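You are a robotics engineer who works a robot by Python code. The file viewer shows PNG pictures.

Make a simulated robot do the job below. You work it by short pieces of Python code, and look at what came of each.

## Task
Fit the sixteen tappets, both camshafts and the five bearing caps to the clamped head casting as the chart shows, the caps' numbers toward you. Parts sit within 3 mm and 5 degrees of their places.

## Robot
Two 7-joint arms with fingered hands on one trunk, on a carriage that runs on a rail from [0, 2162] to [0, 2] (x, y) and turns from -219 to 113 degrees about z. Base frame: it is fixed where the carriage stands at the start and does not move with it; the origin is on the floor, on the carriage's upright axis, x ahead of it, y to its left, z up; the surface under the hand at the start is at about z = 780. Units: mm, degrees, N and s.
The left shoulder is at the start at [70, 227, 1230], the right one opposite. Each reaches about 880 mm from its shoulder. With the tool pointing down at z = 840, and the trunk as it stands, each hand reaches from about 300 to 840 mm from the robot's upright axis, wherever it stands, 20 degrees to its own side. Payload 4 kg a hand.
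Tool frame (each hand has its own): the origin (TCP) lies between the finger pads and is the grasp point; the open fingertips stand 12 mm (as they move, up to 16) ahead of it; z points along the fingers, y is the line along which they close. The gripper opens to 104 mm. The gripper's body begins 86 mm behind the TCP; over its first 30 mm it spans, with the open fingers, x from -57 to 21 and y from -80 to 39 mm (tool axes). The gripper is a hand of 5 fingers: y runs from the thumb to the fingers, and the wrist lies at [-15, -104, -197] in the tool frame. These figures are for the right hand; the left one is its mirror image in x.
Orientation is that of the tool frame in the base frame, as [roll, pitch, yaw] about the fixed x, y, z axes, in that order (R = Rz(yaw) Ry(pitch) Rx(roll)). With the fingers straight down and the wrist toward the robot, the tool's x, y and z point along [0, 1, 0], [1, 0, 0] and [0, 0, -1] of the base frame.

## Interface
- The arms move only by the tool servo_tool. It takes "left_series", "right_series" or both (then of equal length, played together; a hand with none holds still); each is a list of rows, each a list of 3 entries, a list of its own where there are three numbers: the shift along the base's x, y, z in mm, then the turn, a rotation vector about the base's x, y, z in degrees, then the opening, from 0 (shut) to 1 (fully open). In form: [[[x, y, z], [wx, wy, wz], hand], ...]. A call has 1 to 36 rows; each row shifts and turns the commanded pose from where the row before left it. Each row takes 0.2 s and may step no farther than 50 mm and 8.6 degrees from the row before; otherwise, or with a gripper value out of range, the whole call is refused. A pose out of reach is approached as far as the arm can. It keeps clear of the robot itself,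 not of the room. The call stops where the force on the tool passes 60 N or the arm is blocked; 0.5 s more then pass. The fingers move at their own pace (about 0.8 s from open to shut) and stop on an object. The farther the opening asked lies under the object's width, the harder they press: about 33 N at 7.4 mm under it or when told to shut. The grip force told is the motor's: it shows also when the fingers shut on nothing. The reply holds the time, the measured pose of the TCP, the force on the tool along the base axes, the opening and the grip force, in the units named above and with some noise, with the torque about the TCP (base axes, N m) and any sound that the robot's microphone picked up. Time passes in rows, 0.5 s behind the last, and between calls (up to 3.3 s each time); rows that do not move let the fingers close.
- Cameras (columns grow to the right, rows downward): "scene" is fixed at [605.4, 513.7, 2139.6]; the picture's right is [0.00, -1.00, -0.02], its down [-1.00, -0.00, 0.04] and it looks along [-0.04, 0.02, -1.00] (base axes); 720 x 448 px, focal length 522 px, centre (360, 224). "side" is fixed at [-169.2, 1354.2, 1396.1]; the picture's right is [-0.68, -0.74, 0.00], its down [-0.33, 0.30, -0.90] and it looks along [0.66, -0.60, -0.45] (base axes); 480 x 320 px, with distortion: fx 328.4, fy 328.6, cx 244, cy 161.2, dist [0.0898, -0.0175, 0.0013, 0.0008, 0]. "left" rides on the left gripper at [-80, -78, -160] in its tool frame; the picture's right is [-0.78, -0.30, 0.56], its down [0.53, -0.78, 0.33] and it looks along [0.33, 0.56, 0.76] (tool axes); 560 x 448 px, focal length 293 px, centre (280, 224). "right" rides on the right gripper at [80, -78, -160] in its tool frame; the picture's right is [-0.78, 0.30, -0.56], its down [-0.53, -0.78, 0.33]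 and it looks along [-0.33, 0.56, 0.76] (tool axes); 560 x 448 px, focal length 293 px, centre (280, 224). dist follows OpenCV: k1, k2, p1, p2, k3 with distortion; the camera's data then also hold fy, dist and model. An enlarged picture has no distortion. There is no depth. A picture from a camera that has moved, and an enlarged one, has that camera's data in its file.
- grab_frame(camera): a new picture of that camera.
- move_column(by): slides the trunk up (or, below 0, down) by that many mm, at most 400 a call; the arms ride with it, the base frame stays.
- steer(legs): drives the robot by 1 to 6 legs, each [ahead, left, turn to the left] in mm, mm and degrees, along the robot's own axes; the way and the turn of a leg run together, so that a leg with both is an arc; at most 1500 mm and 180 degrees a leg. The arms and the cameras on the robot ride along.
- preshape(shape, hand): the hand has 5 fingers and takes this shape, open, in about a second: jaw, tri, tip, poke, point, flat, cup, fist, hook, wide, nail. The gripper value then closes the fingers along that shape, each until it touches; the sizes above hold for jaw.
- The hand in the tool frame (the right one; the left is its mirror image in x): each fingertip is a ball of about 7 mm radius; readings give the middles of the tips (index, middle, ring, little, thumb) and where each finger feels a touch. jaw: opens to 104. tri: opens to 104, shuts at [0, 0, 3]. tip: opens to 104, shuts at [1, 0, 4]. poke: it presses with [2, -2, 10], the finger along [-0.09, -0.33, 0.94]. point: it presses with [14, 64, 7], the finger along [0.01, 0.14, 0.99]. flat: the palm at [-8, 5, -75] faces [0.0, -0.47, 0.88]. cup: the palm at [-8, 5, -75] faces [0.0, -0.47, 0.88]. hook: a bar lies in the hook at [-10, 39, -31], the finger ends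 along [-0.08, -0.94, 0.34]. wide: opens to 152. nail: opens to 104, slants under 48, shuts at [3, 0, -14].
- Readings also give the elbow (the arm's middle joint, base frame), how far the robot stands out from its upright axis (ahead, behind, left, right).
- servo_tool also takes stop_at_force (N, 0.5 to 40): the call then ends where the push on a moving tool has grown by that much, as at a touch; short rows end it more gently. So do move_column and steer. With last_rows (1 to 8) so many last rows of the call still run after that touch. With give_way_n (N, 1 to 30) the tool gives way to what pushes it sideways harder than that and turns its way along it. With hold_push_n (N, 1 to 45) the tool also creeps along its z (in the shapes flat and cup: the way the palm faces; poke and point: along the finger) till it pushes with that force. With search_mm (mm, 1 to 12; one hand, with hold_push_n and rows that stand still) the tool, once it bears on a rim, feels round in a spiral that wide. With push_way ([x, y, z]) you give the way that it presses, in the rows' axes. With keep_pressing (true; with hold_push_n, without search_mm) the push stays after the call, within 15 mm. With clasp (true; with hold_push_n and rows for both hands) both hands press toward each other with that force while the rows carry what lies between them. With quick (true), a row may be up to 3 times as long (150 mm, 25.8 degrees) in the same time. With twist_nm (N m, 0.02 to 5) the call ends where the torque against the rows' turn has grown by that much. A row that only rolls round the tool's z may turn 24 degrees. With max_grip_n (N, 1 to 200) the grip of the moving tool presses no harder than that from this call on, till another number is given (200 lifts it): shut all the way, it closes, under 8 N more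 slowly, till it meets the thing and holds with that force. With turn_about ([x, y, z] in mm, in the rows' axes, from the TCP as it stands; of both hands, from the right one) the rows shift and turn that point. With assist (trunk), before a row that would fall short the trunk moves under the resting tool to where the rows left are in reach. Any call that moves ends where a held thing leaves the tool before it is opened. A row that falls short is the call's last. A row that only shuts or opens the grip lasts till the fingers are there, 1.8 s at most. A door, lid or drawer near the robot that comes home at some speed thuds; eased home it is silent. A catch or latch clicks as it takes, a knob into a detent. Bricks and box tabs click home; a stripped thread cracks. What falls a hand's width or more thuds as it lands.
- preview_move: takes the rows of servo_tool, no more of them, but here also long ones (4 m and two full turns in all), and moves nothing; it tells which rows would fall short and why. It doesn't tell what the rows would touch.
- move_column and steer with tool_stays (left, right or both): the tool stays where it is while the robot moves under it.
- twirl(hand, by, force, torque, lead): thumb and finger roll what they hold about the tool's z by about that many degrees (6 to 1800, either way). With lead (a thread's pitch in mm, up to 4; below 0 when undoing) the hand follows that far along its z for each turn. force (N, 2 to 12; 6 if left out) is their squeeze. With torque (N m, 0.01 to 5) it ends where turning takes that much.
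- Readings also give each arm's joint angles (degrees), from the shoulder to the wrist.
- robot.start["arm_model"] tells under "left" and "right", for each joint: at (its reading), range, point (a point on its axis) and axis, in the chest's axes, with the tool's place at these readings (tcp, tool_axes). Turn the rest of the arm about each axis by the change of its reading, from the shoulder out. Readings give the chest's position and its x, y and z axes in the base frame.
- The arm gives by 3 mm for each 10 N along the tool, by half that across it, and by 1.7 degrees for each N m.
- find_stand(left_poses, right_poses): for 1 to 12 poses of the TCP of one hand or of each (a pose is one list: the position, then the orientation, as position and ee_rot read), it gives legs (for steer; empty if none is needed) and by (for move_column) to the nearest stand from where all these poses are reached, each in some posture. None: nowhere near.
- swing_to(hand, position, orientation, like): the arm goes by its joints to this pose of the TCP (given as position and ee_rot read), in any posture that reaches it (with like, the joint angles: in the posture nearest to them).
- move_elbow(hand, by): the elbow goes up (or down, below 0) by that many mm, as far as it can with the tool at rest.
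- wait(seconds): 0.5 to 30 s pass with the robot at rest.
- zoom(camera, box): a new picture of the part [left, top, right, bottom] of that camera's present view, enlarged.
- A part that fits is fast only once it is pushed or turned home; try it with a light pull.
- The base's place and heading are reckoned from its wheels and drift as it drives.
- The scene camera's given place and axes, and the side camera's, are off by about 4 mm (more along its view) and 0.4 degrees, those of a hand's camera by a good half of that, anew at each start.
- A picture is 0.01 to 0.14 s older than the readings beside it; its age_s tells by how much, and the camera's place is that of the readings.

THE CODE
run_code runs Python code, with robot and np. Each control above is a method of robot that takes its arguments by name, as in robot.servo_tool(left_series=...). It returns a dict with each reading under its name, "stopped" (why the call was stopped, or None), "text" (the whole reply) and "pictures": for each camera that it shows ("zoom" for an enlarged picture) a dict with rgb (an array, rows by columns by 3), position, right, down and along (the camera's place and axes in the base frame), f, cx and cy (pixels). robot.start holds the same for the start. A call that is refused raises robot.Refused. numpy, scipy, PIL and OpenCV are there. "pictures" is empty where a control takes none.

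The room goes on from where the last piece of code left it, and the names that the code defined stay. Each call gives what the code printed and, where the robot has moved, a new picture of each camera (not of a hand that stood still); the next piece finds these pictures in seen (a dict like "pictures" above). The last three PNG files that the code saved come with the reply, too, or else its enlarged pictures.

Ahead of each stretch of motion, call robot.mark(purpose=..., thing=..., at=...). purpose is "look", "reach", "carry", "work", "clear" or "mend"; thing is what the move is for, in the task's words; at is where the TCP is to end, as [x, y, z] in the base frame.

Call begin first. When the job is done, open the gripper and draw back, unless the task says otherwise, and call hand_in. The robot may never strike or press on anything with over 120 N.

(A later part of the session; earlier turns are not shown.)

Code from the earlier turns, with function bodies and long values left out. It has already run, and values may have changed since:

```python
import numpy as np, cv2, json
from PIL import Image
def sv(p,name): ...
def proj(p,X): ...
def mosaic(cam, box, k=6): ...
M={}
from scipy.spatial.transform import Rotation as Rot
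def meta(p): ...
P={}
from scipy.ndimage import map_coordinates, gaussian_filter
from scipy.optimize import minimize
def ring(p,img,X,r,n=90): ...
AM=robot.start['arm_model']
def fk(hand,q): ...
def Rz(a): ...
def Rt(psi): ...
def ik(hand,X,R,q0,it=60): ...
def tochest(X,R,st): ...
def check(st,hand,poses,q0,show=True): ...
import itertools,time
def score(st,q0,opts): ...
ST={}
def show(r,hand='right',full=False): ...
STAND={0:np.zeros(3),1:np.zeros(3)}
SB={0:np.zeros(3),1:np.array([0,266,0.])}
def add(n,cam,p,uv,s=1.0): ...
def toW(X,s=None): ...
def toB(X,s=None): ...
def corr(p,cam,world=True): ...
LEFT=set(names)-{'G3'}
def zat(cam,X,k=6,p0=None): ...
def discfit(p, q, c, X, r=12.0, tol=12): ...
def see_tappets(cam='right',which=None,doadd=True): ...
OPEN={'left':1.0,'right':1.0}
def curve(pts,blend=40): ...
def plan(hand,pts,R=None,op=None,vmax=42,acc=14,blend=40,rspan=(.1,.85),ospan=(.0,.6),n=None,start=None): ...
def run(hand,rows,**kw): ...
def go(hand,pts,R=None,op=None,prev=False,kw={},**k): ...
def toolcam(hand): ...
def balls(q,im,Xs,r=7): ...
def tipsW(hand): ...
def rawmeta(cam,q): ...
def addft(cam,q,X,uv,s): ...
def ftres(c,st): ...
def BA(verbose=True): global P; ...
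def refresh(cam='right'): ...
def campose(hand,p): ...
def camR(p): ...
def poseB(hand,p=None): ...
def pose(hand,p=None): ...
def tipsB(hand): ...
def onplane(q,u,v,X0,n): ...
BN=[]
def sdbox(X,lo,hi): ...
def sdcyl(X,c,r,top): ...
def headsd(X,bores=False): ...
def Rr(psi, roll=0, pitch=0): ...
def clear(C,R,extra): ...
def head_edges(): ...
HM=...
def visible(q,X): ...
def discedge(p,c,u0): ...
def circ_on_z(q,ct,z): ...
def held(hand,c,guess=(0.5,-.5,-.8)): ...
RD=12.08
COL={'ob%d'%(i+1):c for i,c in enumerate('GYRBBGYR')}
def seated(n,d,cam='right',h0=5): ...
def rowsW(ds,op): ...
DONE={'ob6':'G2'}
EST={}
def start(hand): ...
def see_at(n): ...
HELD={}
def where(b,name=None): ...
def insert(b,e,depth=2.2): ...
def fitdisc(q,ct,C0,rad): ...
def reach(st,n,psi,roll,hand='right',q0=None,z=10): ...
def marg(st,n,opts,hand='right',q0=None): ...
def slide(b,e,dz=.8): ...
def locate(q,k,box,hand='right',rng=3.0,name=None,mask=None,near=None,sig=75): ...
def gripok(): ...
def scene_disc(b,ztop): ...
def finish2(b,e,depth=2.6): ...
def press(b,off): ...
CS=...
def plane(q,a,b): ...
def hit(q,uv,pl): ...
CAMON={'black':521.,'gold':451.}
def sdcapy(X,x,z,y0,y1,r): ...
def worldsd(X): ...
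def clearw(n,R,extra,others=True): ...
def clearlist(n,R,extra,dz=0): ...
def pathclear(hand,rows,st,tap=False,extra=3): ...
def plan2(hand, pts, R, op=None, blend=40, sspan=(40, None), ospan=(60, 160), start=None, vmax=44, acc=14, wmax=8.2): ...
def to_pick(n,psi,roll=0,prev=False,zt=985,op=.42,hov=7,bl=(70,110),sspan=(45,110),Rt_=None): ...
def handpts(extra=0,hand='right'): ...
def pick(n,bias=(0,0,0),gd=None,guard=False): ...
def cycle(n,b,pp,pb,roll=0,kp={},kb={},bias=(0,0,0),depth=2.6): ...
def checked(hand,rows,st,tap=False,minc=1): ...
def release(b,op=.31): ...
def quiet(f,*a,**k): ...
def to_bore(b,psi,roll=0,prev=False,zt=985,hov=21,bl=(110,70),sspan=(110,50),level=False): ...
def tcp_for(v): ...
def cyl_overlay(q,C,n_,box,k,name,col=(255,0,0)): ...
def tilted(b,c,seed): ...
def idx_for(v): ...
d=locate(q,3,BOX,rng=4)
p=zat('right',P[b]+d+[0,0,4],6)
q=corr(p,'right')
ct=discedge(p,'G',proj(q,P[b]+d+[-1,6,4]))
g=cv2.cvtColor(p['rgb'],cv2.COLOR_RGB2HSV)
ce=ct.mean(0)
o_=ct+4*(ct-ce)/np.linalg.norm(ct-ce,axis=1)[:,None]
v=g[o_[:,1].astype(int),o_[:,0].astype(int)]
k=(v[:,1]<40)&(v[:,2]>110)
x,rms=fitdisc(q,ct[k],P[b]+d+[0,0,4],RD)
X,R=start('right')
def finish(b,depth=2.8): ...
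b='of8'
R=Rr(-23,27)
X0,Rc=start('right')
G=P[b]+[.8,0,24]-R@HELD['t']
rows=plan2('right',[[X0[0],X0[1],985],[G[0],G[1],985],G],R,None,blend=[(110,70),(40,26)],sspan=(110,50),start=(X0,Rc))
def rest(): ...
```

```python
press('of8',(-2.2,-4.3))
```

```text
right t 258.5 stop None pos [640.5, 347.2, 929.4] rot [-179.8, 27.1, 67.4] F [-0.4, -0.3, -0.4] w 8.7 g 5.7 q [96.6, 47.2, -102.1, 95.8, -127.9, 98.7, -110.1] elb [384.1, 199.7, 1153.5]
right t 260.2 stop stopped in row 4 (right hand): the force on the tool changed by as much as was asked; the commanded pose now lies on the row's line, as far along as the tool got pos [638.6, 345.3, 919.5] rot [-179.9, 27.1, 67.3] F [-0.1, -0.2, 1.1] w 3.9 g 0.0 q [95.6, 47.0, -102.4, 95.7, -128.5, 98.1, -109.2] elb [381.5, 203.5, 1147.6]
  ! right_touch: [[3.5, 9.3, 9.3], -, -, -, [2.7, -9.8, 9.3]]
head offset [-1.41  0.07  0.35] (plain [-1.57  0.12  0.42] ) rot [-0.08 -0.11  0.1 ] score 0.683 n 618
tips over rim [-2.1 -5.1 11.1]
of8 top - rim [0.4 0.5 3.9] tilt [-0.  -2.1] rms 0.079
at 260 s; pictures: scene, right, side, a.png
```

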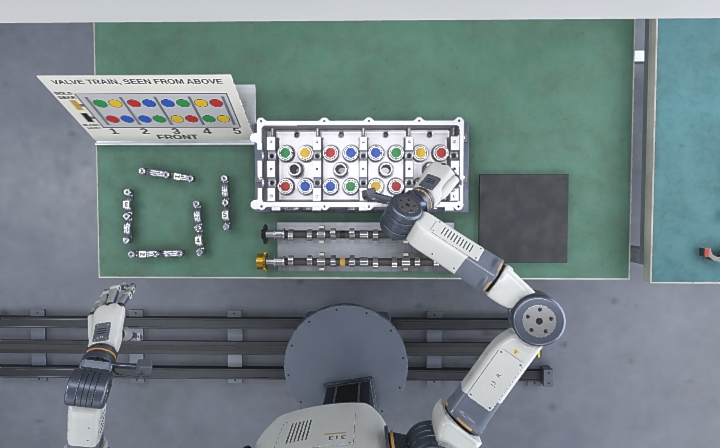

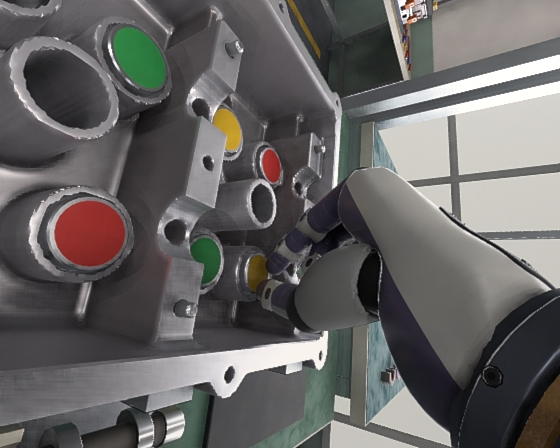

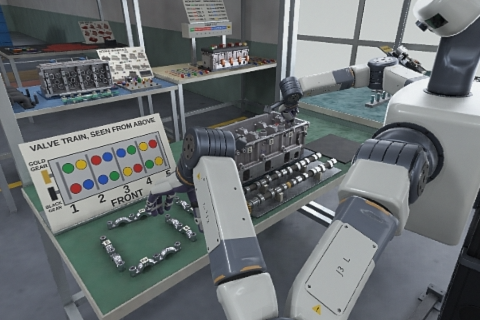

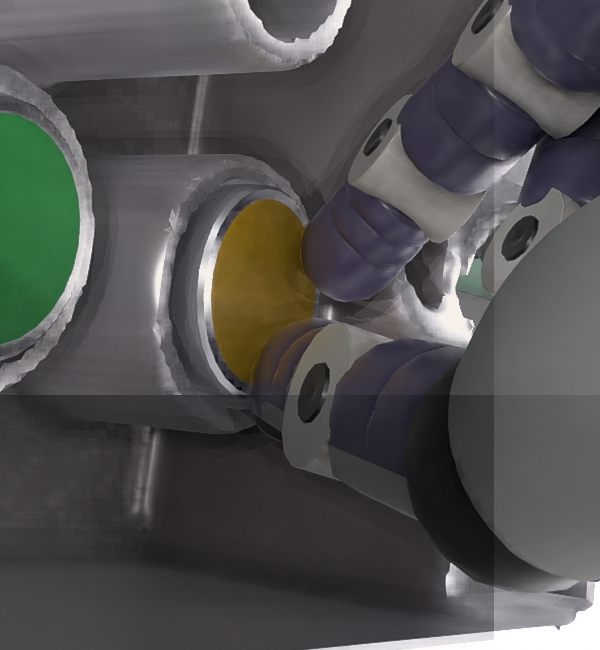

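```python
DONE['of8']='Y3'
m=mosaic('left',[255,35,470,255],5);m['stand']=CS;M['l_caps']=m;sv(m,'a.png')
```

```text
at 260 s; pictures: a.png
```

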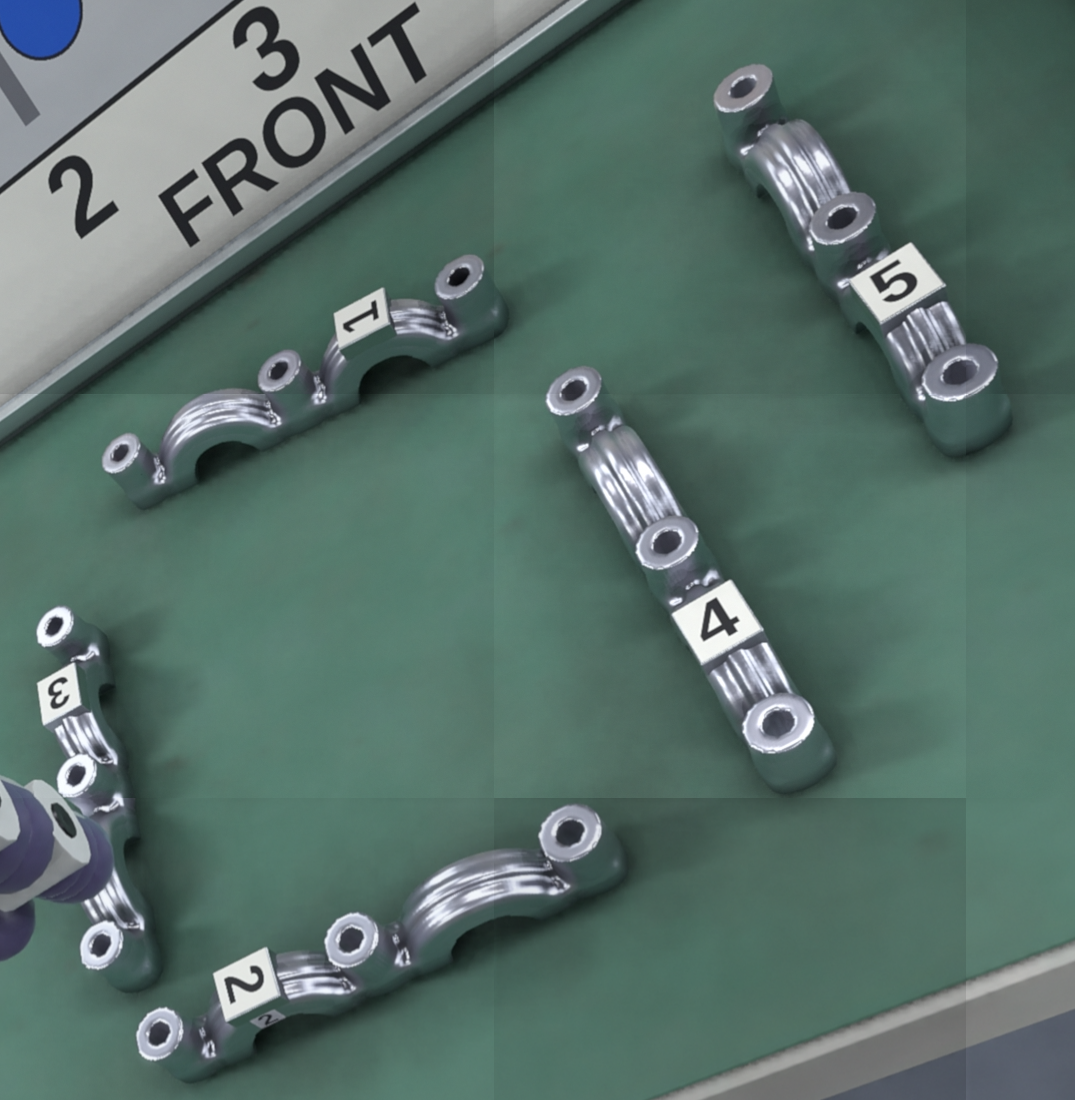

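```python
QL=[-5.6,65.3,29,132.4,66,-90.6,27.6];QR=[96,60,-105,95,-125,75,-110]
def mg2(st,hand,X,psi,q0=None,roll=0):
    x,r=tochest(X,Rr(psi,roll),st);q,e,pts=ik(hand,x,r,q0 or (QL if hand=='left' else QR),45);rg=np.array(AM[hand]['range']);mg=np.minimum(q-rg[:,0],rg[:,1]-q)
    el=(Rz(st[1])@pts[3]+[0,st[0],st[2]]).round().astype(int).tolist()
    return (round(float(mg.min())) if e<2 else -round(e/10),int(mg.argmin()+1),el,q.round().astype(int).tolist())
for st in[(607,8.9,1131),(607,8.9,1200),(540,0,1131),(540,0,1200),(540,-12,1200)]:
    print(st)
    for hand,y in(('right',376),('left',696)):
        print('  ',hand,[mg2(st,hand,[x,y,z],0)[:3] for x,z in((451,820),(451,990),(711,990),(711,932))])
print()
for st in[(500,-25,1180),(560,-30,1180),(600,-35,1200),(500,-15,1180)]:
    print(st)
    print('  place',[(i,ps,mg2(st,'left',[680,P['t%d'%i][1],950],ps,[30,50,-10,80,30,-70,27+ps*.6])[:3]) for i,ps in((5,-90),(4,-90),(3,-90),(1,-90),(2,90),(5,90))])
    print('  pick',[(i,ps,mg2(st,'left',P['c%dm'%i],ps,[0,50,10,100,40,-70,27+ps*.6])[:3]) for i,ps in((5,-88),(4,-86),(3,87),(1,-9),(2,1),(3,-93))])
```

```text
(607, 8.9, 1131)
   right [(5, 4, [222, 77, 1100]), (2, 4, [213, 73, 1142]), (38, 7, [353, 166, 1167]), (41, 7, [354, 164, 1145])]
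   left [(19, 6, [253, 1005, 929]), (19, 4, [315, 1029, 1167]), (31, 2, [366, 917, 1138]), (31, 2, [364, 918, 1095])]
(607, 8.9, 1200)
   right [(1, 5, [234, 87, 1139]), (0, 4, [209, 72, 1196]), (42, 7, [354, 165, 1210]), (44, 5, [357, 168, 1188])]
   left [(26, 6, [195, 981, 934]), (18, 4, [314, 1027, 1147]), (31, 2, [363, 917, 1155]), (30, 2, [356, 910, 1113])]
(540, 0, 1131)
   right [(11, 4, [282, 53, 1079]), (8, 4, [274, 49, 1189]), (43, 7, [364, 151, 1184]), (46, 7, [367, 150, 1157])]
   left [(12, 4, [226, 997, 936]), (8, 4, [294, 1022, 1130]), (42, 6, [371, 923, 1138]), (43, 6, [369, 923, 1090])]
(540, 0, 1200)
   right [(5, 5, [277, 61, 1106]), (7, 4, [281, 48, 1215]), (47, 7, [367, 150, 1221]), (45, 5, [370, 154, 1193])]
   left [(18, 4, [175, 974, 952]), (7, 4, [284, 1020, 1127]), (44, 6, [368, 922, 1149]), (46, 6, [360, 914, 1102])]
(540, -12, 1200)
   right [(10, 5, [250, 69, 1109]), (17, 4, [253, 57, 1231]), (35, 2, [340, 186, 1219]), (34, 2, [342, 190, 1189])]
   left [(10, 4, [189, 987, 971]), (-2, 4, [299, 1023, 1127]), (41, 6, [388, 943, 1151]), (43, 6, [379, 935, 1099])]

(500, -25, 1180)
  place [(5, -90, (33, 6, [472, 639, 1053])), (4, -90, (31, 6, [465, 730, 1043])), (3, -90, (29, 6, [442, 811, 1050])), (1, -90, (24, 6, [385, 912, 1090])), (2, 90, (-1, 6, [477, 796, 1175])), (5, 90, (-2, 6, [406, 440, 1176]))]
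  pick [(5, -88, (29, 6, [299, 954, 1046])), (4, -86, (24, 6, [241, 974, 1040])), (3, 87, (35, 6, [238, 961, 1015])), (1, -9, (52, 4, [281, 948, 1019])), (2, 1, (35, 1, [110, 906, 935])), (3, -93, (-12, 4, [367, 940, 1134]))]
(560, -30, 1180)
  place [(5, -90, (34, 6, [482, 649, 1055])), (4, -90, (32, 6, [482, 746, 1039])), (3, -90, (31, 6, [463, 835, 1044])), (1, -90, (28, 6, [398, 958, 1086])), (2, 90, (-2, 6, [501, 811, 1179])), (5, 90, (-11, 4, [397, 465, 1203]))]
  pick [(5, -88, (32, 6, [294, 1000, 1029])), (4, -86, (23, 6, [229, 1011, 1012])), (3, 87, (27, 6, [231, 991, 983])), (1, -9, (47, 1, [267, 986, 989])), (2, 1, (33, 1, [100, 926, 919])), (3, -93, (-4, 4, [353, 998, 1103]))]
(600, -35, 1200)
  place [(5, -90, (36, 6, [486, 657, 1064])), (4, -90, (34, 6, [490, 756, 1045])), (3, -90, (33, 6, [474, 849, 1050])), (1, -90, (33, 6, [406, 984, 1099])), (2, 90, (-2, 6, [518, 820, 1182])), (5, 90, (-46, 5, [424, 502, 1230]))]
  pick [(5, -88, (32, 6, [294, 1016, 1024])), (4, -86, (24, 6, [227, 1024, 1010])), (3, 87, (26, 6, [230, 998, 977])), (1, -9, (42, 1, [264, 996, 984])), (2, 1, (31, 1, [94, 931, 931])), (3, -93, (-1, 4, [377, 1008, 1100]))]
(500, -15, 1180)
  place [(5, -90, (26, 2, [444, 618, 1088])), (4, -90, (31, 6, [444, 712, 1060])), (3, -90, (28, 6, [429, 793, 1056])), (1, -90, (21, 6, [384, 900, 1084])), (2, 90, (-3, 6, [455, 779, 1144])), (5, 90, (-62, 2, [449, 611, 1240]))]
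  pick [(5, -88, (27, 6, [298, 955, 1035])), (4, -86, (28, 6, [237, 994, 1050])), (3, 87, (36, 6, [234, 989, 1038])), (1, -9, (48, 4, [277, 957, 1017])), (2, 1, (39, 1, [82, 946, 949])), (3, -93, (-30, 4, [389, 911, 1221]))]
at 260 s; pictures: none, as the robot has not moved
```

```python
def mgm(st,hand,X,psi):
    best=None
    for q0 in([30,50,-10,80,30,-70,27+psi*.6],[80,60,-80,80,-50,-70,40+psi*.6],[60,40,-50,70,0,-80,40+psi*.5]):
        o=mg2(st,hand,X,psi,q0)
        if o[3][5]>-5: continue
        if best is None or o[0]>best[0]: best=o
    return best or (-99,0,0,0)
t0=time.time()
for yc,h in[(500,-12),(500,-20),(440,-12),(440,-20),(540,-20),(400,-10)]:
  for zc in(1131,1200,1280):
    st=(yc,h,zc)
    cam=[mg2(st,hand,[x,y,z],0)[0] for hand,y in(('right',376),('left',696)) for x,z in((451,820),(455,860),(530,985),(711,985),(711,932))]
    pl=[mgm(st,'left',[680,P['t%d'%i][1],950],ps)[0] for i,ps in((5,-90),(1,-90),(2,90),(3,90))]
    pk=[mgm(st,'left',P['c%dm'%i],ps)[0] for i,ps in((5,-88),(4,-86),(3,87),(1,-9),(2,1),(2,-179))]
    print(st,'cam',cam,'place',pl,'pick',pk)
```

```text
(500, -12, 1131) cam [22, 21, 35, 30, 30, 3, 1, 14, 42, 43] place [22, 25, -2, -4] pick [36, 33, 41, 52, 39, -5]
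(500, -12, 1200) cam [12, 18, 35, 30, 29, 10, 6, 13, 43, 44] place [21, 30, -2, -4] pick [39, 34, 48, 43, 38, -6]
(500, -12, 1280) cam [2, 7, 29, 29, 27, 21, 16, 16, 45, 48] place [17, 35, -3, -2] pick [32, 37, 46, 21, 35, -9]
(500, -20, 1131) cam [24, 27, 39, 15, 16, -2, -4, 9, 34, 38] place [35, 27, -1, -1] pick [35, 24, 51, 56, 36, -6]
(500, -20, 1200) cam [15, 20, 38, 16, 15, 6, 2, 8, 39, 41] place [37, 34, -1, -1] pick [36, 28, 58, 48, 35, -7]
(500, -20, 1280) cam [5, 10, 32, 14, 11, 18, 12, 11, 43, 47] place [35, 40, -2, -2] pick [37, 36, 50, 29, 32, -9]
(440, -12, 1131) cam [25, 25, 39, 22, 22, 4, 2, 15, 41, 44] place [33, 21, -1, -3] pick [28, 29, 48, 31, 41, -10]
(440, -12, 1200) cam [15, 21, 39, 22, 21, 11, 8, 14, 44, 46] place [32, 26, -1, -3] pick [30, 30, 44, 5, 40, -12]
(440, -12, 1280) cam [6, 11, 31, 20, 18, 22, 17, 17, 47, 50] place [30, 31, -2, -3] pick [-1, 0, 22, -25, 41, -14]
(440, -20, 1131) cam [27, 32, 30, 7, 7, 1, -2, 11, 30, 35] place [34, 23, 0, -2] pick [31, 20, 55, 36, 37, -10]
(440, -20, 1200) cam [17, 23, 29, 7, 6, 8, 4, 10, 38, 45] place [39, 29, 0, -2] pick [32, 22, 47, 20, 37, -12]
(440, -20, 1280) cam [8, 13, 28, 5, 0, 19, 14, 13, 47, 51] place [45, 35, -1, -4] pick [5, 7, 28, -5, 36, -15]
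(540, -20, 1131) cam [23, 26, 41, 20, 21, -2, -4, 9, 37, 39] place [30, 30, -2, -3] pick [38, 26, 50, 59, 35, -3]
(540, -20, 1200) cam [14, 19, 41, 20, 20, 6, 2, 8, 39, 40] place [30, 36, -2, -2] pick [41, 31, 53, 58, 35, -4]
(540, -20, 1280) cam [4, 9, 32, 19, 16, 17, 12, 11, 41, 45] place [27, 42, -3, -3] pick [42, 35, 58, 44, 31, -5]
(400, -10, 1131) cam [27, 28, 36, 19, 20, 8, 6, 18, 41, 44] place [33, 17, 0, -2] pick [20, 19, 38, -1, 44, -14]
(400, -10, 1200) cam [18, 23, 35, 19, 19, 14, 11, 18, 45, 47] place [35, 22, -1, -3] pick [-1, 0, 24, -2, 45, -17]
(400, -10, 1280) cam [9, 13, 32, 18, 16, 25, 20, 20, 48, 52] place [33, 26, -1, -3] pick [-9, -10, -21, -23, 48, -13]
at 260 s; pictures: none, as the robot has not moved
```

```python
def ik_all(hand,x,r,branch):
    # sweep the elbow's swing through the null space; returns list of (margin,q,elbow)
    rg=np.array(AM[hand]['range']);out=[]
    def solve(q,it):
        for k in range(it):
            p,Rc,pts,ax=fk(hand,q);e=np.concatenate([x-p,200*Rot.from_matrix(r@Rc.T).as_rotvec()]);J=np.vstack([np.cross(ax,p-pts).T,200*ax.T]);n=np.linalg.norm(e)
            if n<.3: break
            if n>100:e*=100/n
            q=q+np.degrees(J.T@np.linalg.solve(J@J.T+30*np.eye(6),e))
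        return q,n,J,pts
    q,n,J,pts=solve(np.array([40,50,-30,85,20,70*branch,60.]),60)
    if n>1: return out
    for sgn in(1,-1):
        qq=q.copy();prev=None;JJ=J
        for k in range(26):
            nv=np.linalg.svd(JJ)[2][-1]
            nv=nv*sgn*np.sign(nv[2]) if prev is None else nv*np.sign(nv@prev)
            prev=nv;qq,n,JJ,pts=solve(qq+nv*9,5)
            w=(qq+180)%360-180
            if np.sign(w[5])!=branch: w[4]=(w[4]+360)%360-180;w[6]=(w[6]+360)%360-180;w[5]*=-1
            if n<1: out.append((np.minimum(w-rg[:,0],rg[:,1]-w).min(),w.copy(),pts[3]))
    return out
def best(st,hand,X,psi,branch=-1,j7=None):
    x,r=tochest(X,Rr(psi),st);o=ik_all(hand,x,r,branch)
    if j7 is not None: o=[a for a in o if np.sign(a[1][6])==j7 or abs(a[1][6])<90]
    if not o: return None
    a=max(o,key=lambda a:a[0]);return round(a[0]),a[1].round().astype(int).tolist(),(Rz(st[1])@a[2]+[0,st[0],st[2]]).round().astype(int).tolist()
for st in[(500,-12,1200),(500,-12,1300),(400,-10,1250),(300,0,1250),(300,-10,1250)]: print(st,'t2 +90',best(st,'left',[680,642,950],90,j7=1))
for st in[(560,-20,1131),(640,-30,1131),(700,-35,1131),(700,-35,1200),(760,-45,1131)]:
    print(st,'c2 -179',best(st,'left',P['c2m'],-179,j7=-1),'t5 -90',best(st,'left',[680,324,950],-90),'c3 +87',best(st,'left',P['c3m'],87,j7=1))
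```

```text
(500, -12, 1200) t2 +90 (18, [102, 22, -125, 65, 90, -97, 141], [448, 747, 1257])
(500, -12, 1300) t2 +90 (24, [90, 19, -123, 59, 84, -91, 143], [455, 733, 1290])
(400, -10, 1250) t2 +90 (24, [97, 31, -123, 68, 81, -91, 137], [431, 715, 1275])
(300, 0, 1250) t2 +90 (27, [92, 25, -118, 55, 75, -88, 123], [385, 653, 1253])
(300, -10, 1250) t2 +90 (26, [95, 43, -120, 69, 73, -89, 129], [403, 679, 1265])
(560, -20, 1131) c2 -179 (-4, [-17, 83, 2, 74, 91, -111, -176], [266, 1062, 1088]) t5 -90 (31, [91, 8, -89, 37, 115, -64, -46], [471, 658, 1138]) c3 +87 (40, [44, 17, 72, 83, -54, -75, 23], [397, 779, 907])
(640, -30, 1131) c2 -179 (3, [-62, 71, 50, 89, 91, -112, -164], [267, 1122, 1075]) t5 -90 (34, [96, 11, -105, 36, 130, -58, -45], [488, 673, 1161]) c3 +87 (39, [80, 16, 107, 97, -80, -40, 2], [503, 739, 1072])
(700, -35, 1131) c2 -179 (2, [-64, 65, 53, 98, 92, -113, -155], [276, 1166, 1064]) t5 -90 (18, [86, 4, -55, 20, 81, -70, -45], [468, 653, 1118]) c3 +87 (37, [82, 14, 109, 105, -79, -38, 1], [507, 741, 1082])
(700, -35, 1200) c2 -179 (10, [-54, 65, 36, 91, 88, -105, -158], [287, 1157, 1109]) t5 -90 (14, [81, 2, -56, 16, 83, -64, -50], [462, 648, 1158]) c3 +87 (31, [21, 10, 74, 99, -42, -84, 38], [331, 835, 892])
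(760, -45, 1131) c2 -179 (19, [83, 120, -111, 105, 105, -96, -152], [317, 1192, 1143]) t5 -90 (18, [86, 11, -53, 20, 78, -69, -42], [480, 665, 1117]) c3 +87 (32, [42, 11, 91, 112, -58, -78, 17], [423, 775, 884])
at 260 s; pictures: none, as the robot has not moved
```

```python
X0,Rc=start('right');G=np.array([530,370,985.])
rows=plan2('right',[[X0[0],X0[1],985],G],Rr(0,0,-8),.45,blend=[(25,45)],sspan=(45,0),ospan=(50,140),start=(X0,Rc))
if checked('right',rows,(X0,Rc)):
    robot.mark(purpose='reach',thing='black-gear camshaft',at=[521,370,819]);r=run('right',rows)
    h0=ST['robot x, y, heading'][2];L=500-ST['robot x, y, heading'][1];h=np.radians(-12)
    r=robot.steer(legs=[[0,0,-12-h0],[L*np.sin(h),L*np.cos(h),0]],tool_stays='right');show(r);show(r,'left');print(r['robot x, y, heading'])
    CS=3;STAND[3]=STAND[2]+[1.5,-.3,0];SB[3]=np.array([0,500,0.])
    r=robot.preshape(shape='tip',hand='left');show(r,'left');print(r['left_fingertips'])
    m=mosaic('scene',[245,110,475,215],5);sv(m,'a.png')
```

```text
rows 9 clear [2, 3, 17, 27, 32, 35, 36, 37, 41]
right t 262.4 stop None pos [530.1, 370.5, 986.0] rot [172.5, 0.2, 90.0] F [0.8, 0.4, -1.0] w 45.8 g 0.0 q [98.9, 79.8, -91.4, 132.9, -124.1, 74.3, -113.6] elb [233.8, 79.1, 1141.1]
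right t 268.7 stop None pos [529.3, 368.2, 985.6] rot [172.7, 0.2, 89.9] F [0.0, 0.2, 0.5] w 45.8 g 0.0 q [98.0, 29.9, -91.6, 114.5, -125.9, 77.6, -102.3] elb [286.1, 52.1, 1170.1]
left t 268.7 stop None pos [486.2, 797.9, 970.4] rot [179.9, -0.1, 78.2] F [-1.0, 0.4, 0.0] w 103.4 g 0.0 q [-5.3, 65.7, 29.1, 132.3, 66.4, -90.7, 27.7] elb [180.5, 1014.7, 997.7]
[-0.9, 497.5, -11.8]
left t 269.6 stop None pos [486.3, 797.9, 970.3] rot [179.9, -0.1, 78.3] F [-0.2, 0.4, -0.1] w 103.0 g 0.0 q [-5.3, 65.7, 29.1, 132.3, 66.4, -90.7, 27.8] elb [180.5, 1014.7, 997.7]
[[0.2, 58.0, 3.5], [9.3, -3.4, -45.7], [25.2, -8.2, -49.0], [37.1, -9.4, -56.3], [-0.3, -58.6, 2.0]]
at 270 s; pictures: scene, right, left, side, a.png
```

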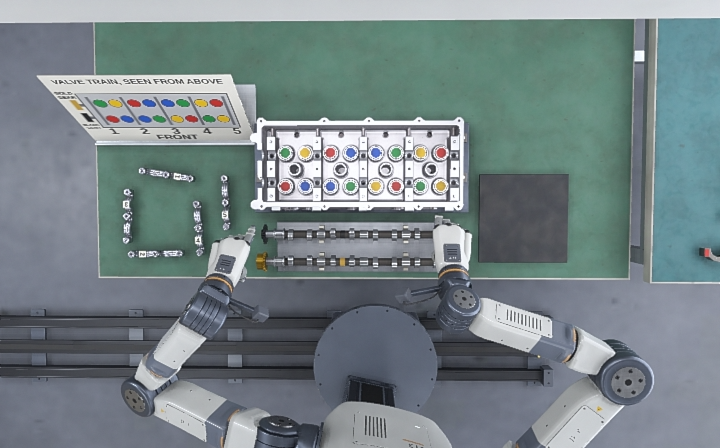

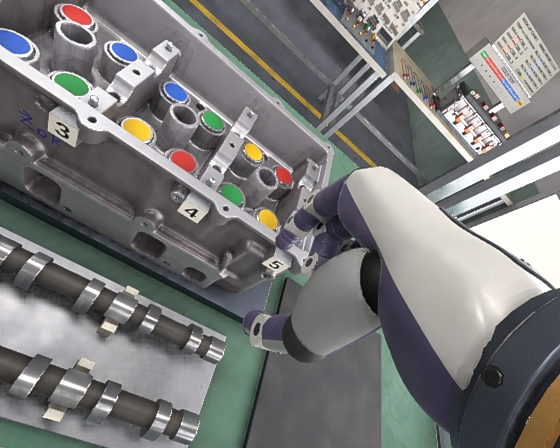

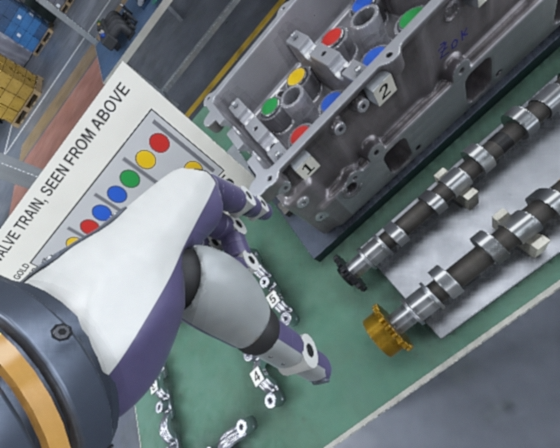

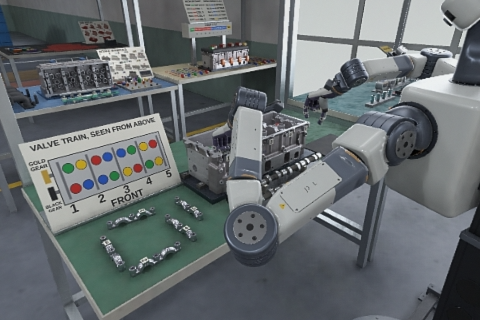

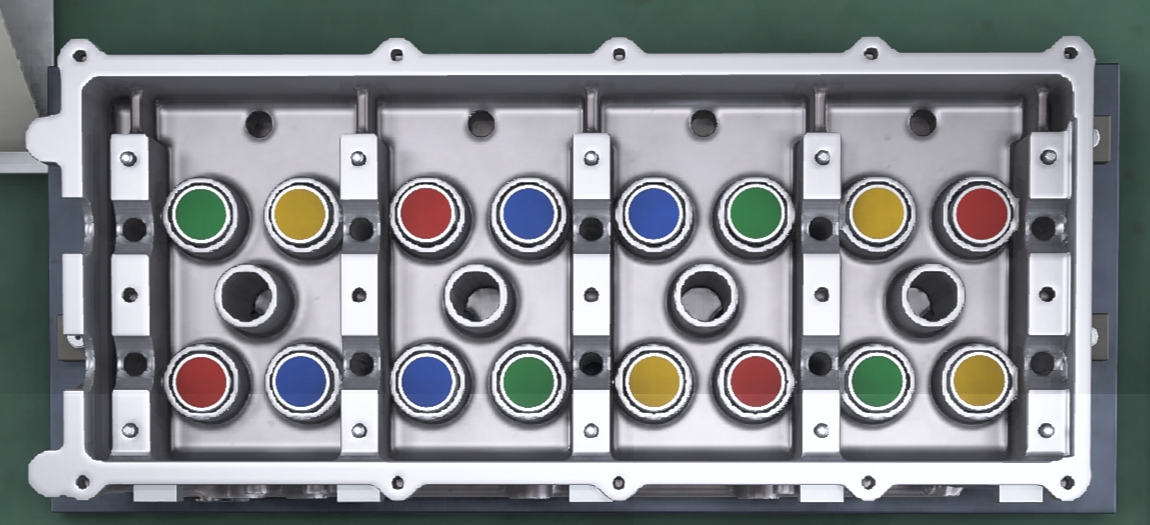

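```python
q=corr(mosaic('scene',[265,135,455,205],6),'scene')
for n in BN:
    X=P[n]+[0,0,3.3];ct=discedge(q,COL[n],proj(q,X));x=circ_on_z(q,ct,X[2]);print(n,(x[:2]-X[:2]).round(1),x[2].round(2),end='; ')
print()
BOXR=np.array([0,0,400,448]);BOXL=np.array([160,0,560,448])
def loc(hand,name=None,rng=4,mask=None,near=None):
    bx_=BOXR if hand=='right' else BOXL;m=mosaic(hand,bx_,3);q=corr(m,hand);d=locate(q,3,bx_,hand,rng=rng,name=name,mask=mask,near=near);EST[hand]=pose(hand)[0]-d;q['position']=q['position']-d;return d,q
dR,qR=loc('right',rng=6,near=[640,450,930]);dL,qL=loc('left',rng=6,near=[640,700,930])
seated('of4',dR,h0=3);seated('of8',dR,h0=3)
def camdraw(q,x,z,im,col=(255,0,0),secs=((715,679,10),(607,571,10),(499,463,10),(394,357.5,10),(652.7,632.9,12),(544.5,524.3,12),(437.6,417.4,12),(334,316.3,12),(760,739.3,12))):
    for y0,y1,r_ in secs:
        for y in np.linspace(y0,y1,7):
            c=np.array([x,y,z]);v=c-q['position'];v[1]=0;D=np.linalg.norm(v);v/=D;n=np.cross(v,[0,1,0])
            for s in(-1,1):
                u=proj(q,c+r_*(s*n*np.sqrt(1-(r_/D)**2)-v*r_/D))
                if np.all(np.abs(u)<5000): cv2.circle(im,(int(u[0]),int(u[1])),1,col,-1)
    return im
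a=qR['rgb'].copy();b_=qL['rgb'].copy()
for x in(521,451): camdraw(qR,x,817,a);camdraw(qL,x,817,b_)
Image.fromarray(np.hstack([b_[250:1050,480:1200],a[544:1344,0:720]])).save('a.png')
```

```text
ob1 [ 0.2 -0.4] 11.83; ob2 [0.2 0.8] 11.89; ob3 [0.6 0.4] 11.85; ob4 [ 0.3 -0.1] 11.87; ob5 [0.3 0.3] 11.87; ob6 [0.6 0.1] 11.87; ob7 [0.3 0. ] 11.87; ob8 [-0.1 -0.6] 11.92; of1 [-0.3 -0.1] 11.86; of2 [0.1 0.6] 11.87; of3 [-0.2  0.2] 11.83; of4 [-0.3 -0. ] 11.85; of5 [-0.  -0.1] 11.85; of6 [ 0.1 -0.2] 11.85; of7 [0.2 0.1] 11.8; of8 [0.5 0.1] 11.88; 
head offset [0.78 0.76 0.31] (plain [0.59 0.81 0.56] ) rot [ 0.01 -0.05  0.02] score 0.786 n 1381
head offset [ 1.96  0.35 -1.93] (plain [ 1.62  0.34 -1.66] ) rot [-0.01 -0.03 -0.04] score 0.712 n 879
of4 top - rim [0.  0.3 3.1] tilt [ 0.1 -0. ] rms 0.041
of8 top - rim [-0.6  0.5  4.4] tilt [-0.1 -0. ] rms 0.032
at 270 s; pictures: a.png
```

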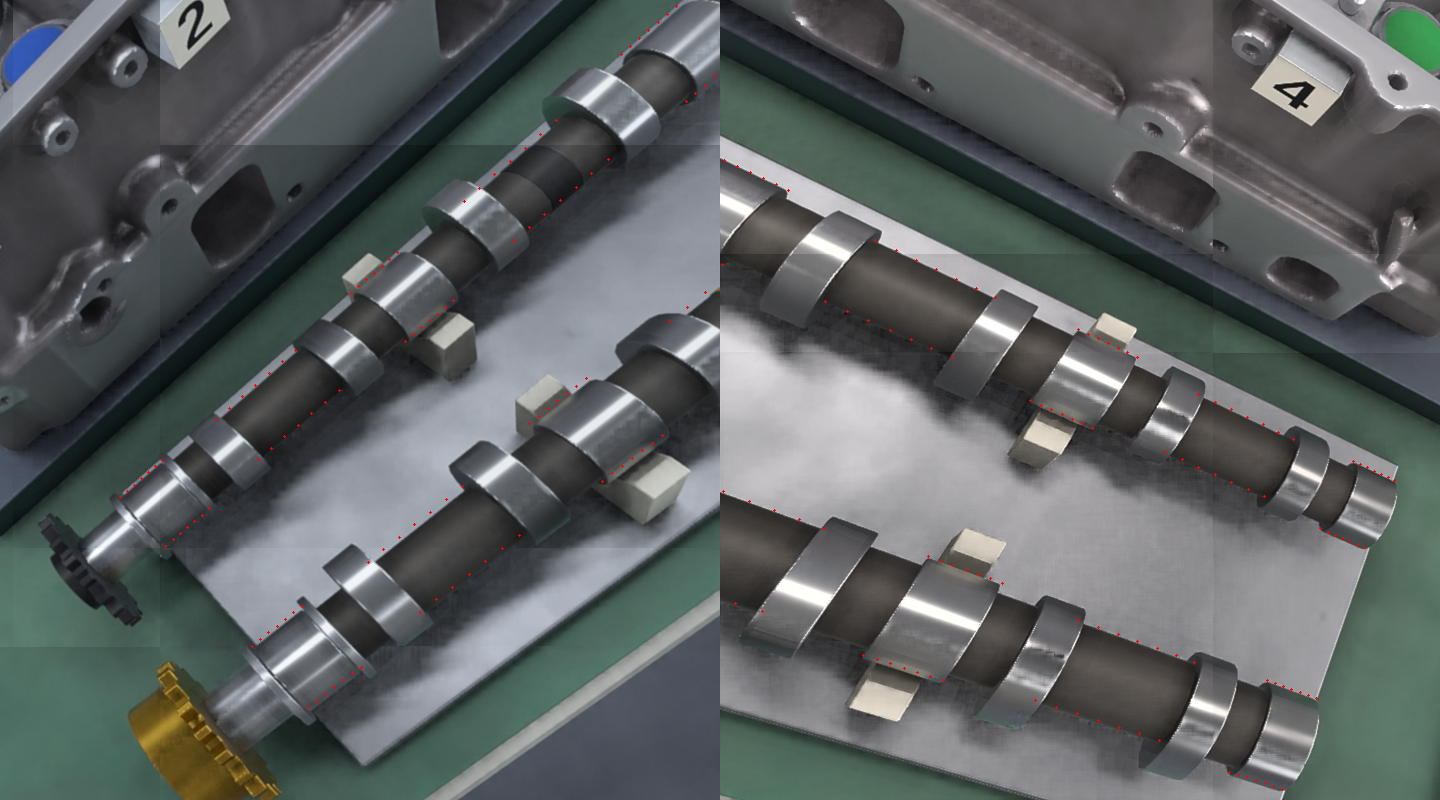

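```python
GY={'left':701.,'right':370.};PINS={'right':np.array([.2,-.9,3.7]),'left':np.array([-.2,-.9,3.7])}
def pad(a,b):
    n=max(len(a),len(b));f=lambda r:r+[[[0,0,0],[0,0,0],r[-1][2]]]*(n-len(r));return f(a),f(b)
def run2(L,R_,**kw):
    L,R_=pad(L,R_);r=robot.servo_tool(left_series=L,right_series=R_,**kw);OPEN['left']=L[-1][2];OPEN['right']=R_[-1][2];show(r,'left');show(r,'right')
    for l in r['text'].split('\n'):
        if any(k in l.lower() for k in('sound','short','heard','touch','thud','click','left the','leav','mean')): print('  !',l)
    return r
def check2(L,R_,sts):
    L,R_=pad(L,R_);pv=robot.preview_move(left_series=L,right_series=R_)['text'];cl=pathclear('left',L,sts['left']);cr=pathclear('right',R_,sts['right']);print('clear',cl,cr)
    if 'short' in pv or 'in reach' not in pv: print(pv);return False
    return True
CAMON.pop('black',None)
Rb=Rr(0,0,-8);rows={};sts={h:start(h) for h in GY}
for h in GY:
    G=np.array([520.5,GY[h],817+24])-Rb@PINS[h];X0=sts[h][0]
    rows[h]=plan2(h,[G+[0,0,60],G],Rb,.42,blend=[(90,45)],sspan=(0,50),ospan=(0,90),start=sts[h],vmax=36)
if check2(rows['left'],rows['right'],sts):
    robot.mark(purpose='reach',thing='black-gear camshaft',at=[520,370,819]);r=run2(rows['left'],rows['right'])
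    qs={}
    for h in GY:
        bx_=[130,130,400,400] if h=='right' else [160,130,430,400];qs[h]=corr(mosaic(h,bx_,3),h)
    Image.fromarray(np.hstack([camdraw(qs[h],520.5,817,qs[h]['rgb'].copy()) for h in('left','right')])).save('a.png')
```

```text
clear [41, 38, 31, 28, 21, 15, 12, 11] [39, 28, 16, 15, 14, 12, 11, 11]
left t 271.7 stop None pos [521.0, 700.8, 843.3] rot [172.2, -0.4, 90.1] F [-0.9, 0.4, 0.4] w 38.8 g 0.0 q [8.1, 57.1, -18.0, 133.9, 22.6, -81.7, 56.0] elb [218.6, 974.6, 942.7]
right t 271.7 stop None pos [520.8, 370.0, 844.4] rot [172.3, -0.2, 89.9] F [0.2, -0.1, -0.4] w 44.9 g 0.1 q [83.5, 29.1, -101.4, 113.9, -147.1, 71.4, -92.9] elb [290.8, 59.0, 1087.4]
at 272 s; pictures: scene, right, left, side, a.png
```

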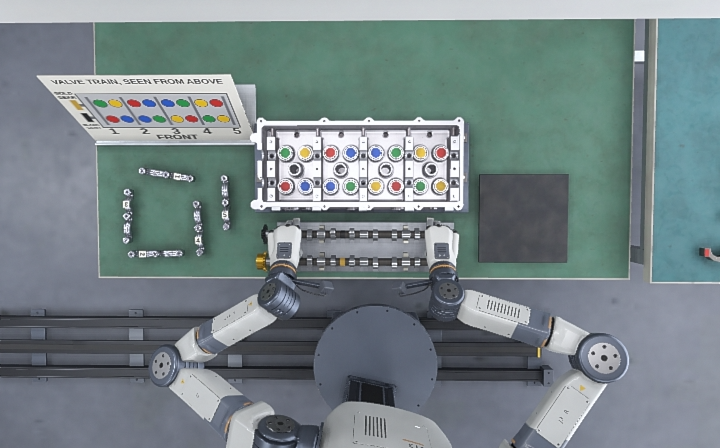

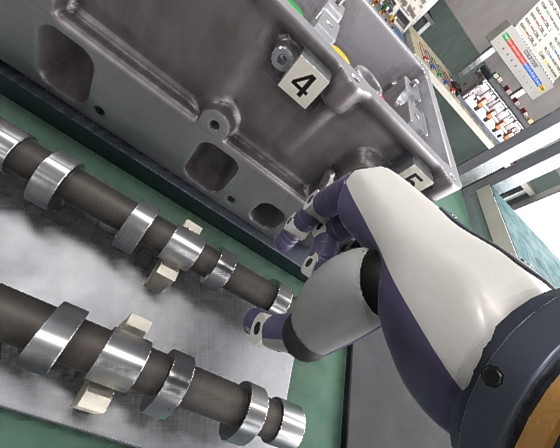

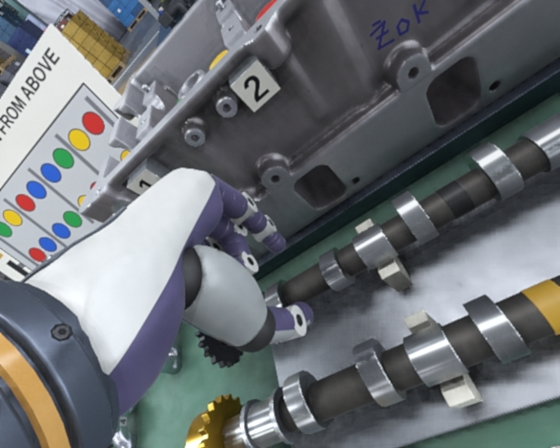

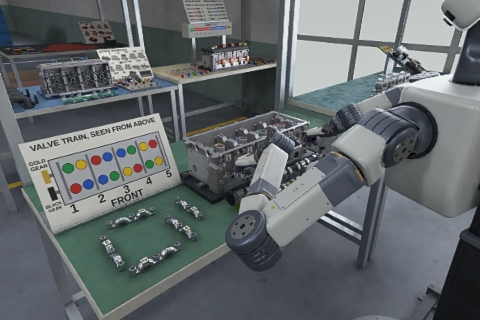

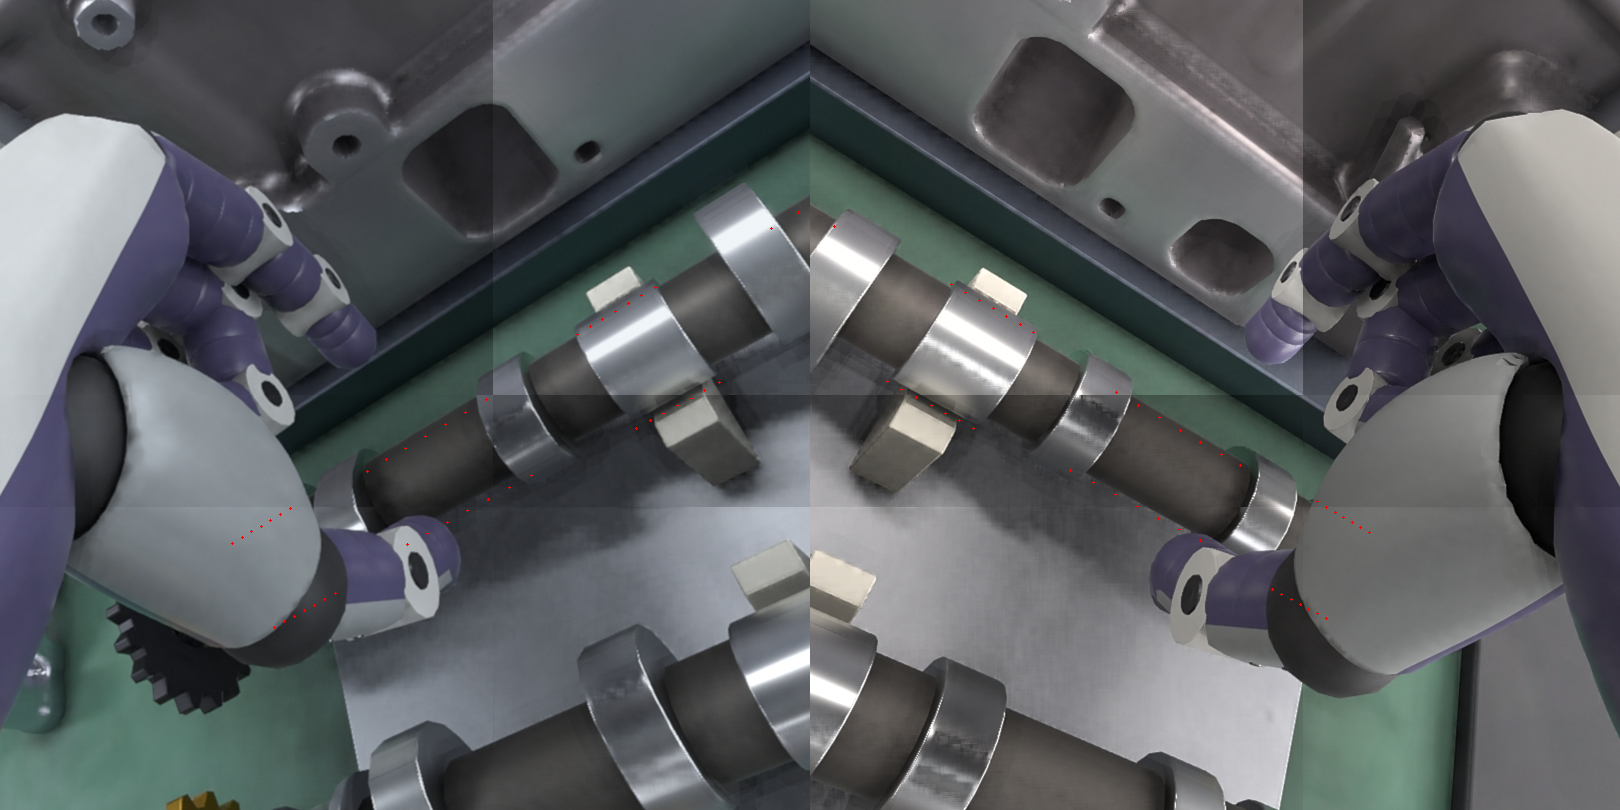

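```python
SECS=[(713,681,10),(605,573,10),(497,465,10),(392,359.5,10),(651.5,634,12),(543.5,525.3,12),(436.6,418.4,12),(333,317.3,12),(759,740.3,12),(665,654,10),(631,621,10),(416,407,10),(449.5,439,10)]
JEND=[652.7,632.7,544.5,524.5,437.6,417.6,334,316.3]
def cam_edges(q,x,z,dy=0):
    E=[]
    for y0,y1,r_ in SECS:
        for y in np.arange(y1,y0,2.):
            c=np.array([x,y+dy,z]);v=c-q['position'];v[1]=0;D=np.linalg.norm(v);v/=D;n=np.cross(v,[0,1,0])
            for s in(-1,1): E.append(np.r_[c+r_*(s*n*np.sqrt(1-(r_/D)**2)-v*r_/D),0,1,0])
    for y in JEND:
        c=np.array([x,y+dy,z]);v=c-q['position'];v[1]=0;v/=np.linalg.norm(v);n=np.cross(v,[0,1,0])
        for a in np.radians(np.arange(-65,66,8.)): E.append(np.r_[c+11.9*(-v*np.cos(a)+n*np.sin(a)),v*np.sin(a)+n*np.cos(a)])
    return np.array(E)
def fitedges(q,k,box,hand,E,rng=(4,3,4),near=None,sig=120,step=.5,mask=None):
    g=gaussian_filter(np.log(cv2.cvtColor(q['rgb'],cv2.COLOR_RGB2GRAY).astype(np.float32)+15),1.2);gy,gx=np.gradient(g);X,Tn=E[:,:3],E[:,3:];U=proj(q,X);H,W=g.shape
    ok=((X-q['position'])@q['along']>30)&(U[:,0]>25)&(U[:,0]<W-25)&(U[:,1]>25)&(U[:,1]<H-25)
    if hand in('left','right'):
        hm=HM.copy() if mask is None else np.array(mask,np.float32)
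        if hand=='left': hm[:,0]=560-hm[:,0]
        ok&=np.array([cv2.pointPolygonTest(hm,(float(a),float(b)),False)<0 for a,b in U/k+box[:2]])
    X,Tn=X[ok],Tn[ok];t=proj(q,X+.1*Tn)-proj(q,X);t/=np.linalg.norm(t,axis=1)[:,None];n=np.stack([-t[:,1],t[:,0]],1)
    w=np.ones(len(X)) if near is None else np.exp(-((X-near)**2).sum(1)/2/sig**2)+.05
    def sc_(d):
        U=proj(q,X+d)-.5;a=map_coordinates(gx,[U[:,1],U[:,0]],order=1)*n[:,0]+map_coordinates(gy,[U[:,1],U[:,0]],order=1)*n[:,1];return np.average(np.tanh(np.abs(a)/.05),weights=w)
    ar=lambda r:np.arange(-r,r+.01,step)
    c=sorted(((sc_(np.array([a,b,z])),a,b,z) for a in ar(rng[0]) for b in ar(rng[1]) for z in ar(rng[2])),reverse=True);free=np.array(rng)>0;best=None
    for cc in c[:3]:
        x0=np.array(cc[1:]);s=minimize(lambda d:-sc_(d*free),x0,method='Nelder-Mead',options=dict(initial_simplex=np.vstack([x0,x0+.3*np.eye(3)]),xatol=.02,fatol=1e-4))
        if best is None or s.fun<best.fun:best=s
    return best.x*free,-best.fun,X
def dots(q,X):
    im=q['rgb'].copy()
    for u in proj(q,X): cv2.circle(im,(int(u[0]),int(u[1])),1,(255,0,0),-1)
    return im
sc=corr(M['sc_head'],'scene');CX={}
for nm,x in(('black',521),('gold',451)):
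    d,s,X=fitedges(sc,6,np.zeros(4),'scene',cam_edges(sc,x,817),rng=(2,1.5,0));CX[nm]=np.array([x,0,817.])+d;print(nm,d.round(2),round(s,2))
def see_cams(hand,which,rng=(4,3,4)):
    bx_=np.array([0,100,400,448]) if hand=='right' else np.array([160,100,560,448]);q=corr(mosaic(hand,bx_,3),hand);X0=pose(hand)[0]
    d,s,X=fitedges(q,3,bx_,hand,np.vstack([cam_edges(q,CX[k][0],CX[k][2],CX[k][1]) for k in which]),rng=rng,near=X0);EST[hand]=X0-d;print(hand,'cams offset',d.round(2),'score',round(s,2),'true tcp',EST[hand].round(1));return dots(q,X+d)
Image.fromarray(cv2.resize(np.hstack([see_cams(h,['black','gold'])[250:] for h in('left','right')]),None,fx=.62,fy=.62,interpolation=cv2.INTER_AREA)).save('a.png')
```

```text
black [-0.22  0.05  0.  ] 0.88
gold [-0.1   0.27  0.  ] 0.81
left cams offset [ 1.36 -0.65  0.64] score 0.84 true tcp [521.6 700.7 842.3]
right cams offset [ 0.26 -0.43  1.21] score 0.85 true tcp [520.9 370.5 843.2]
at 272 s; pictures: a.png
```

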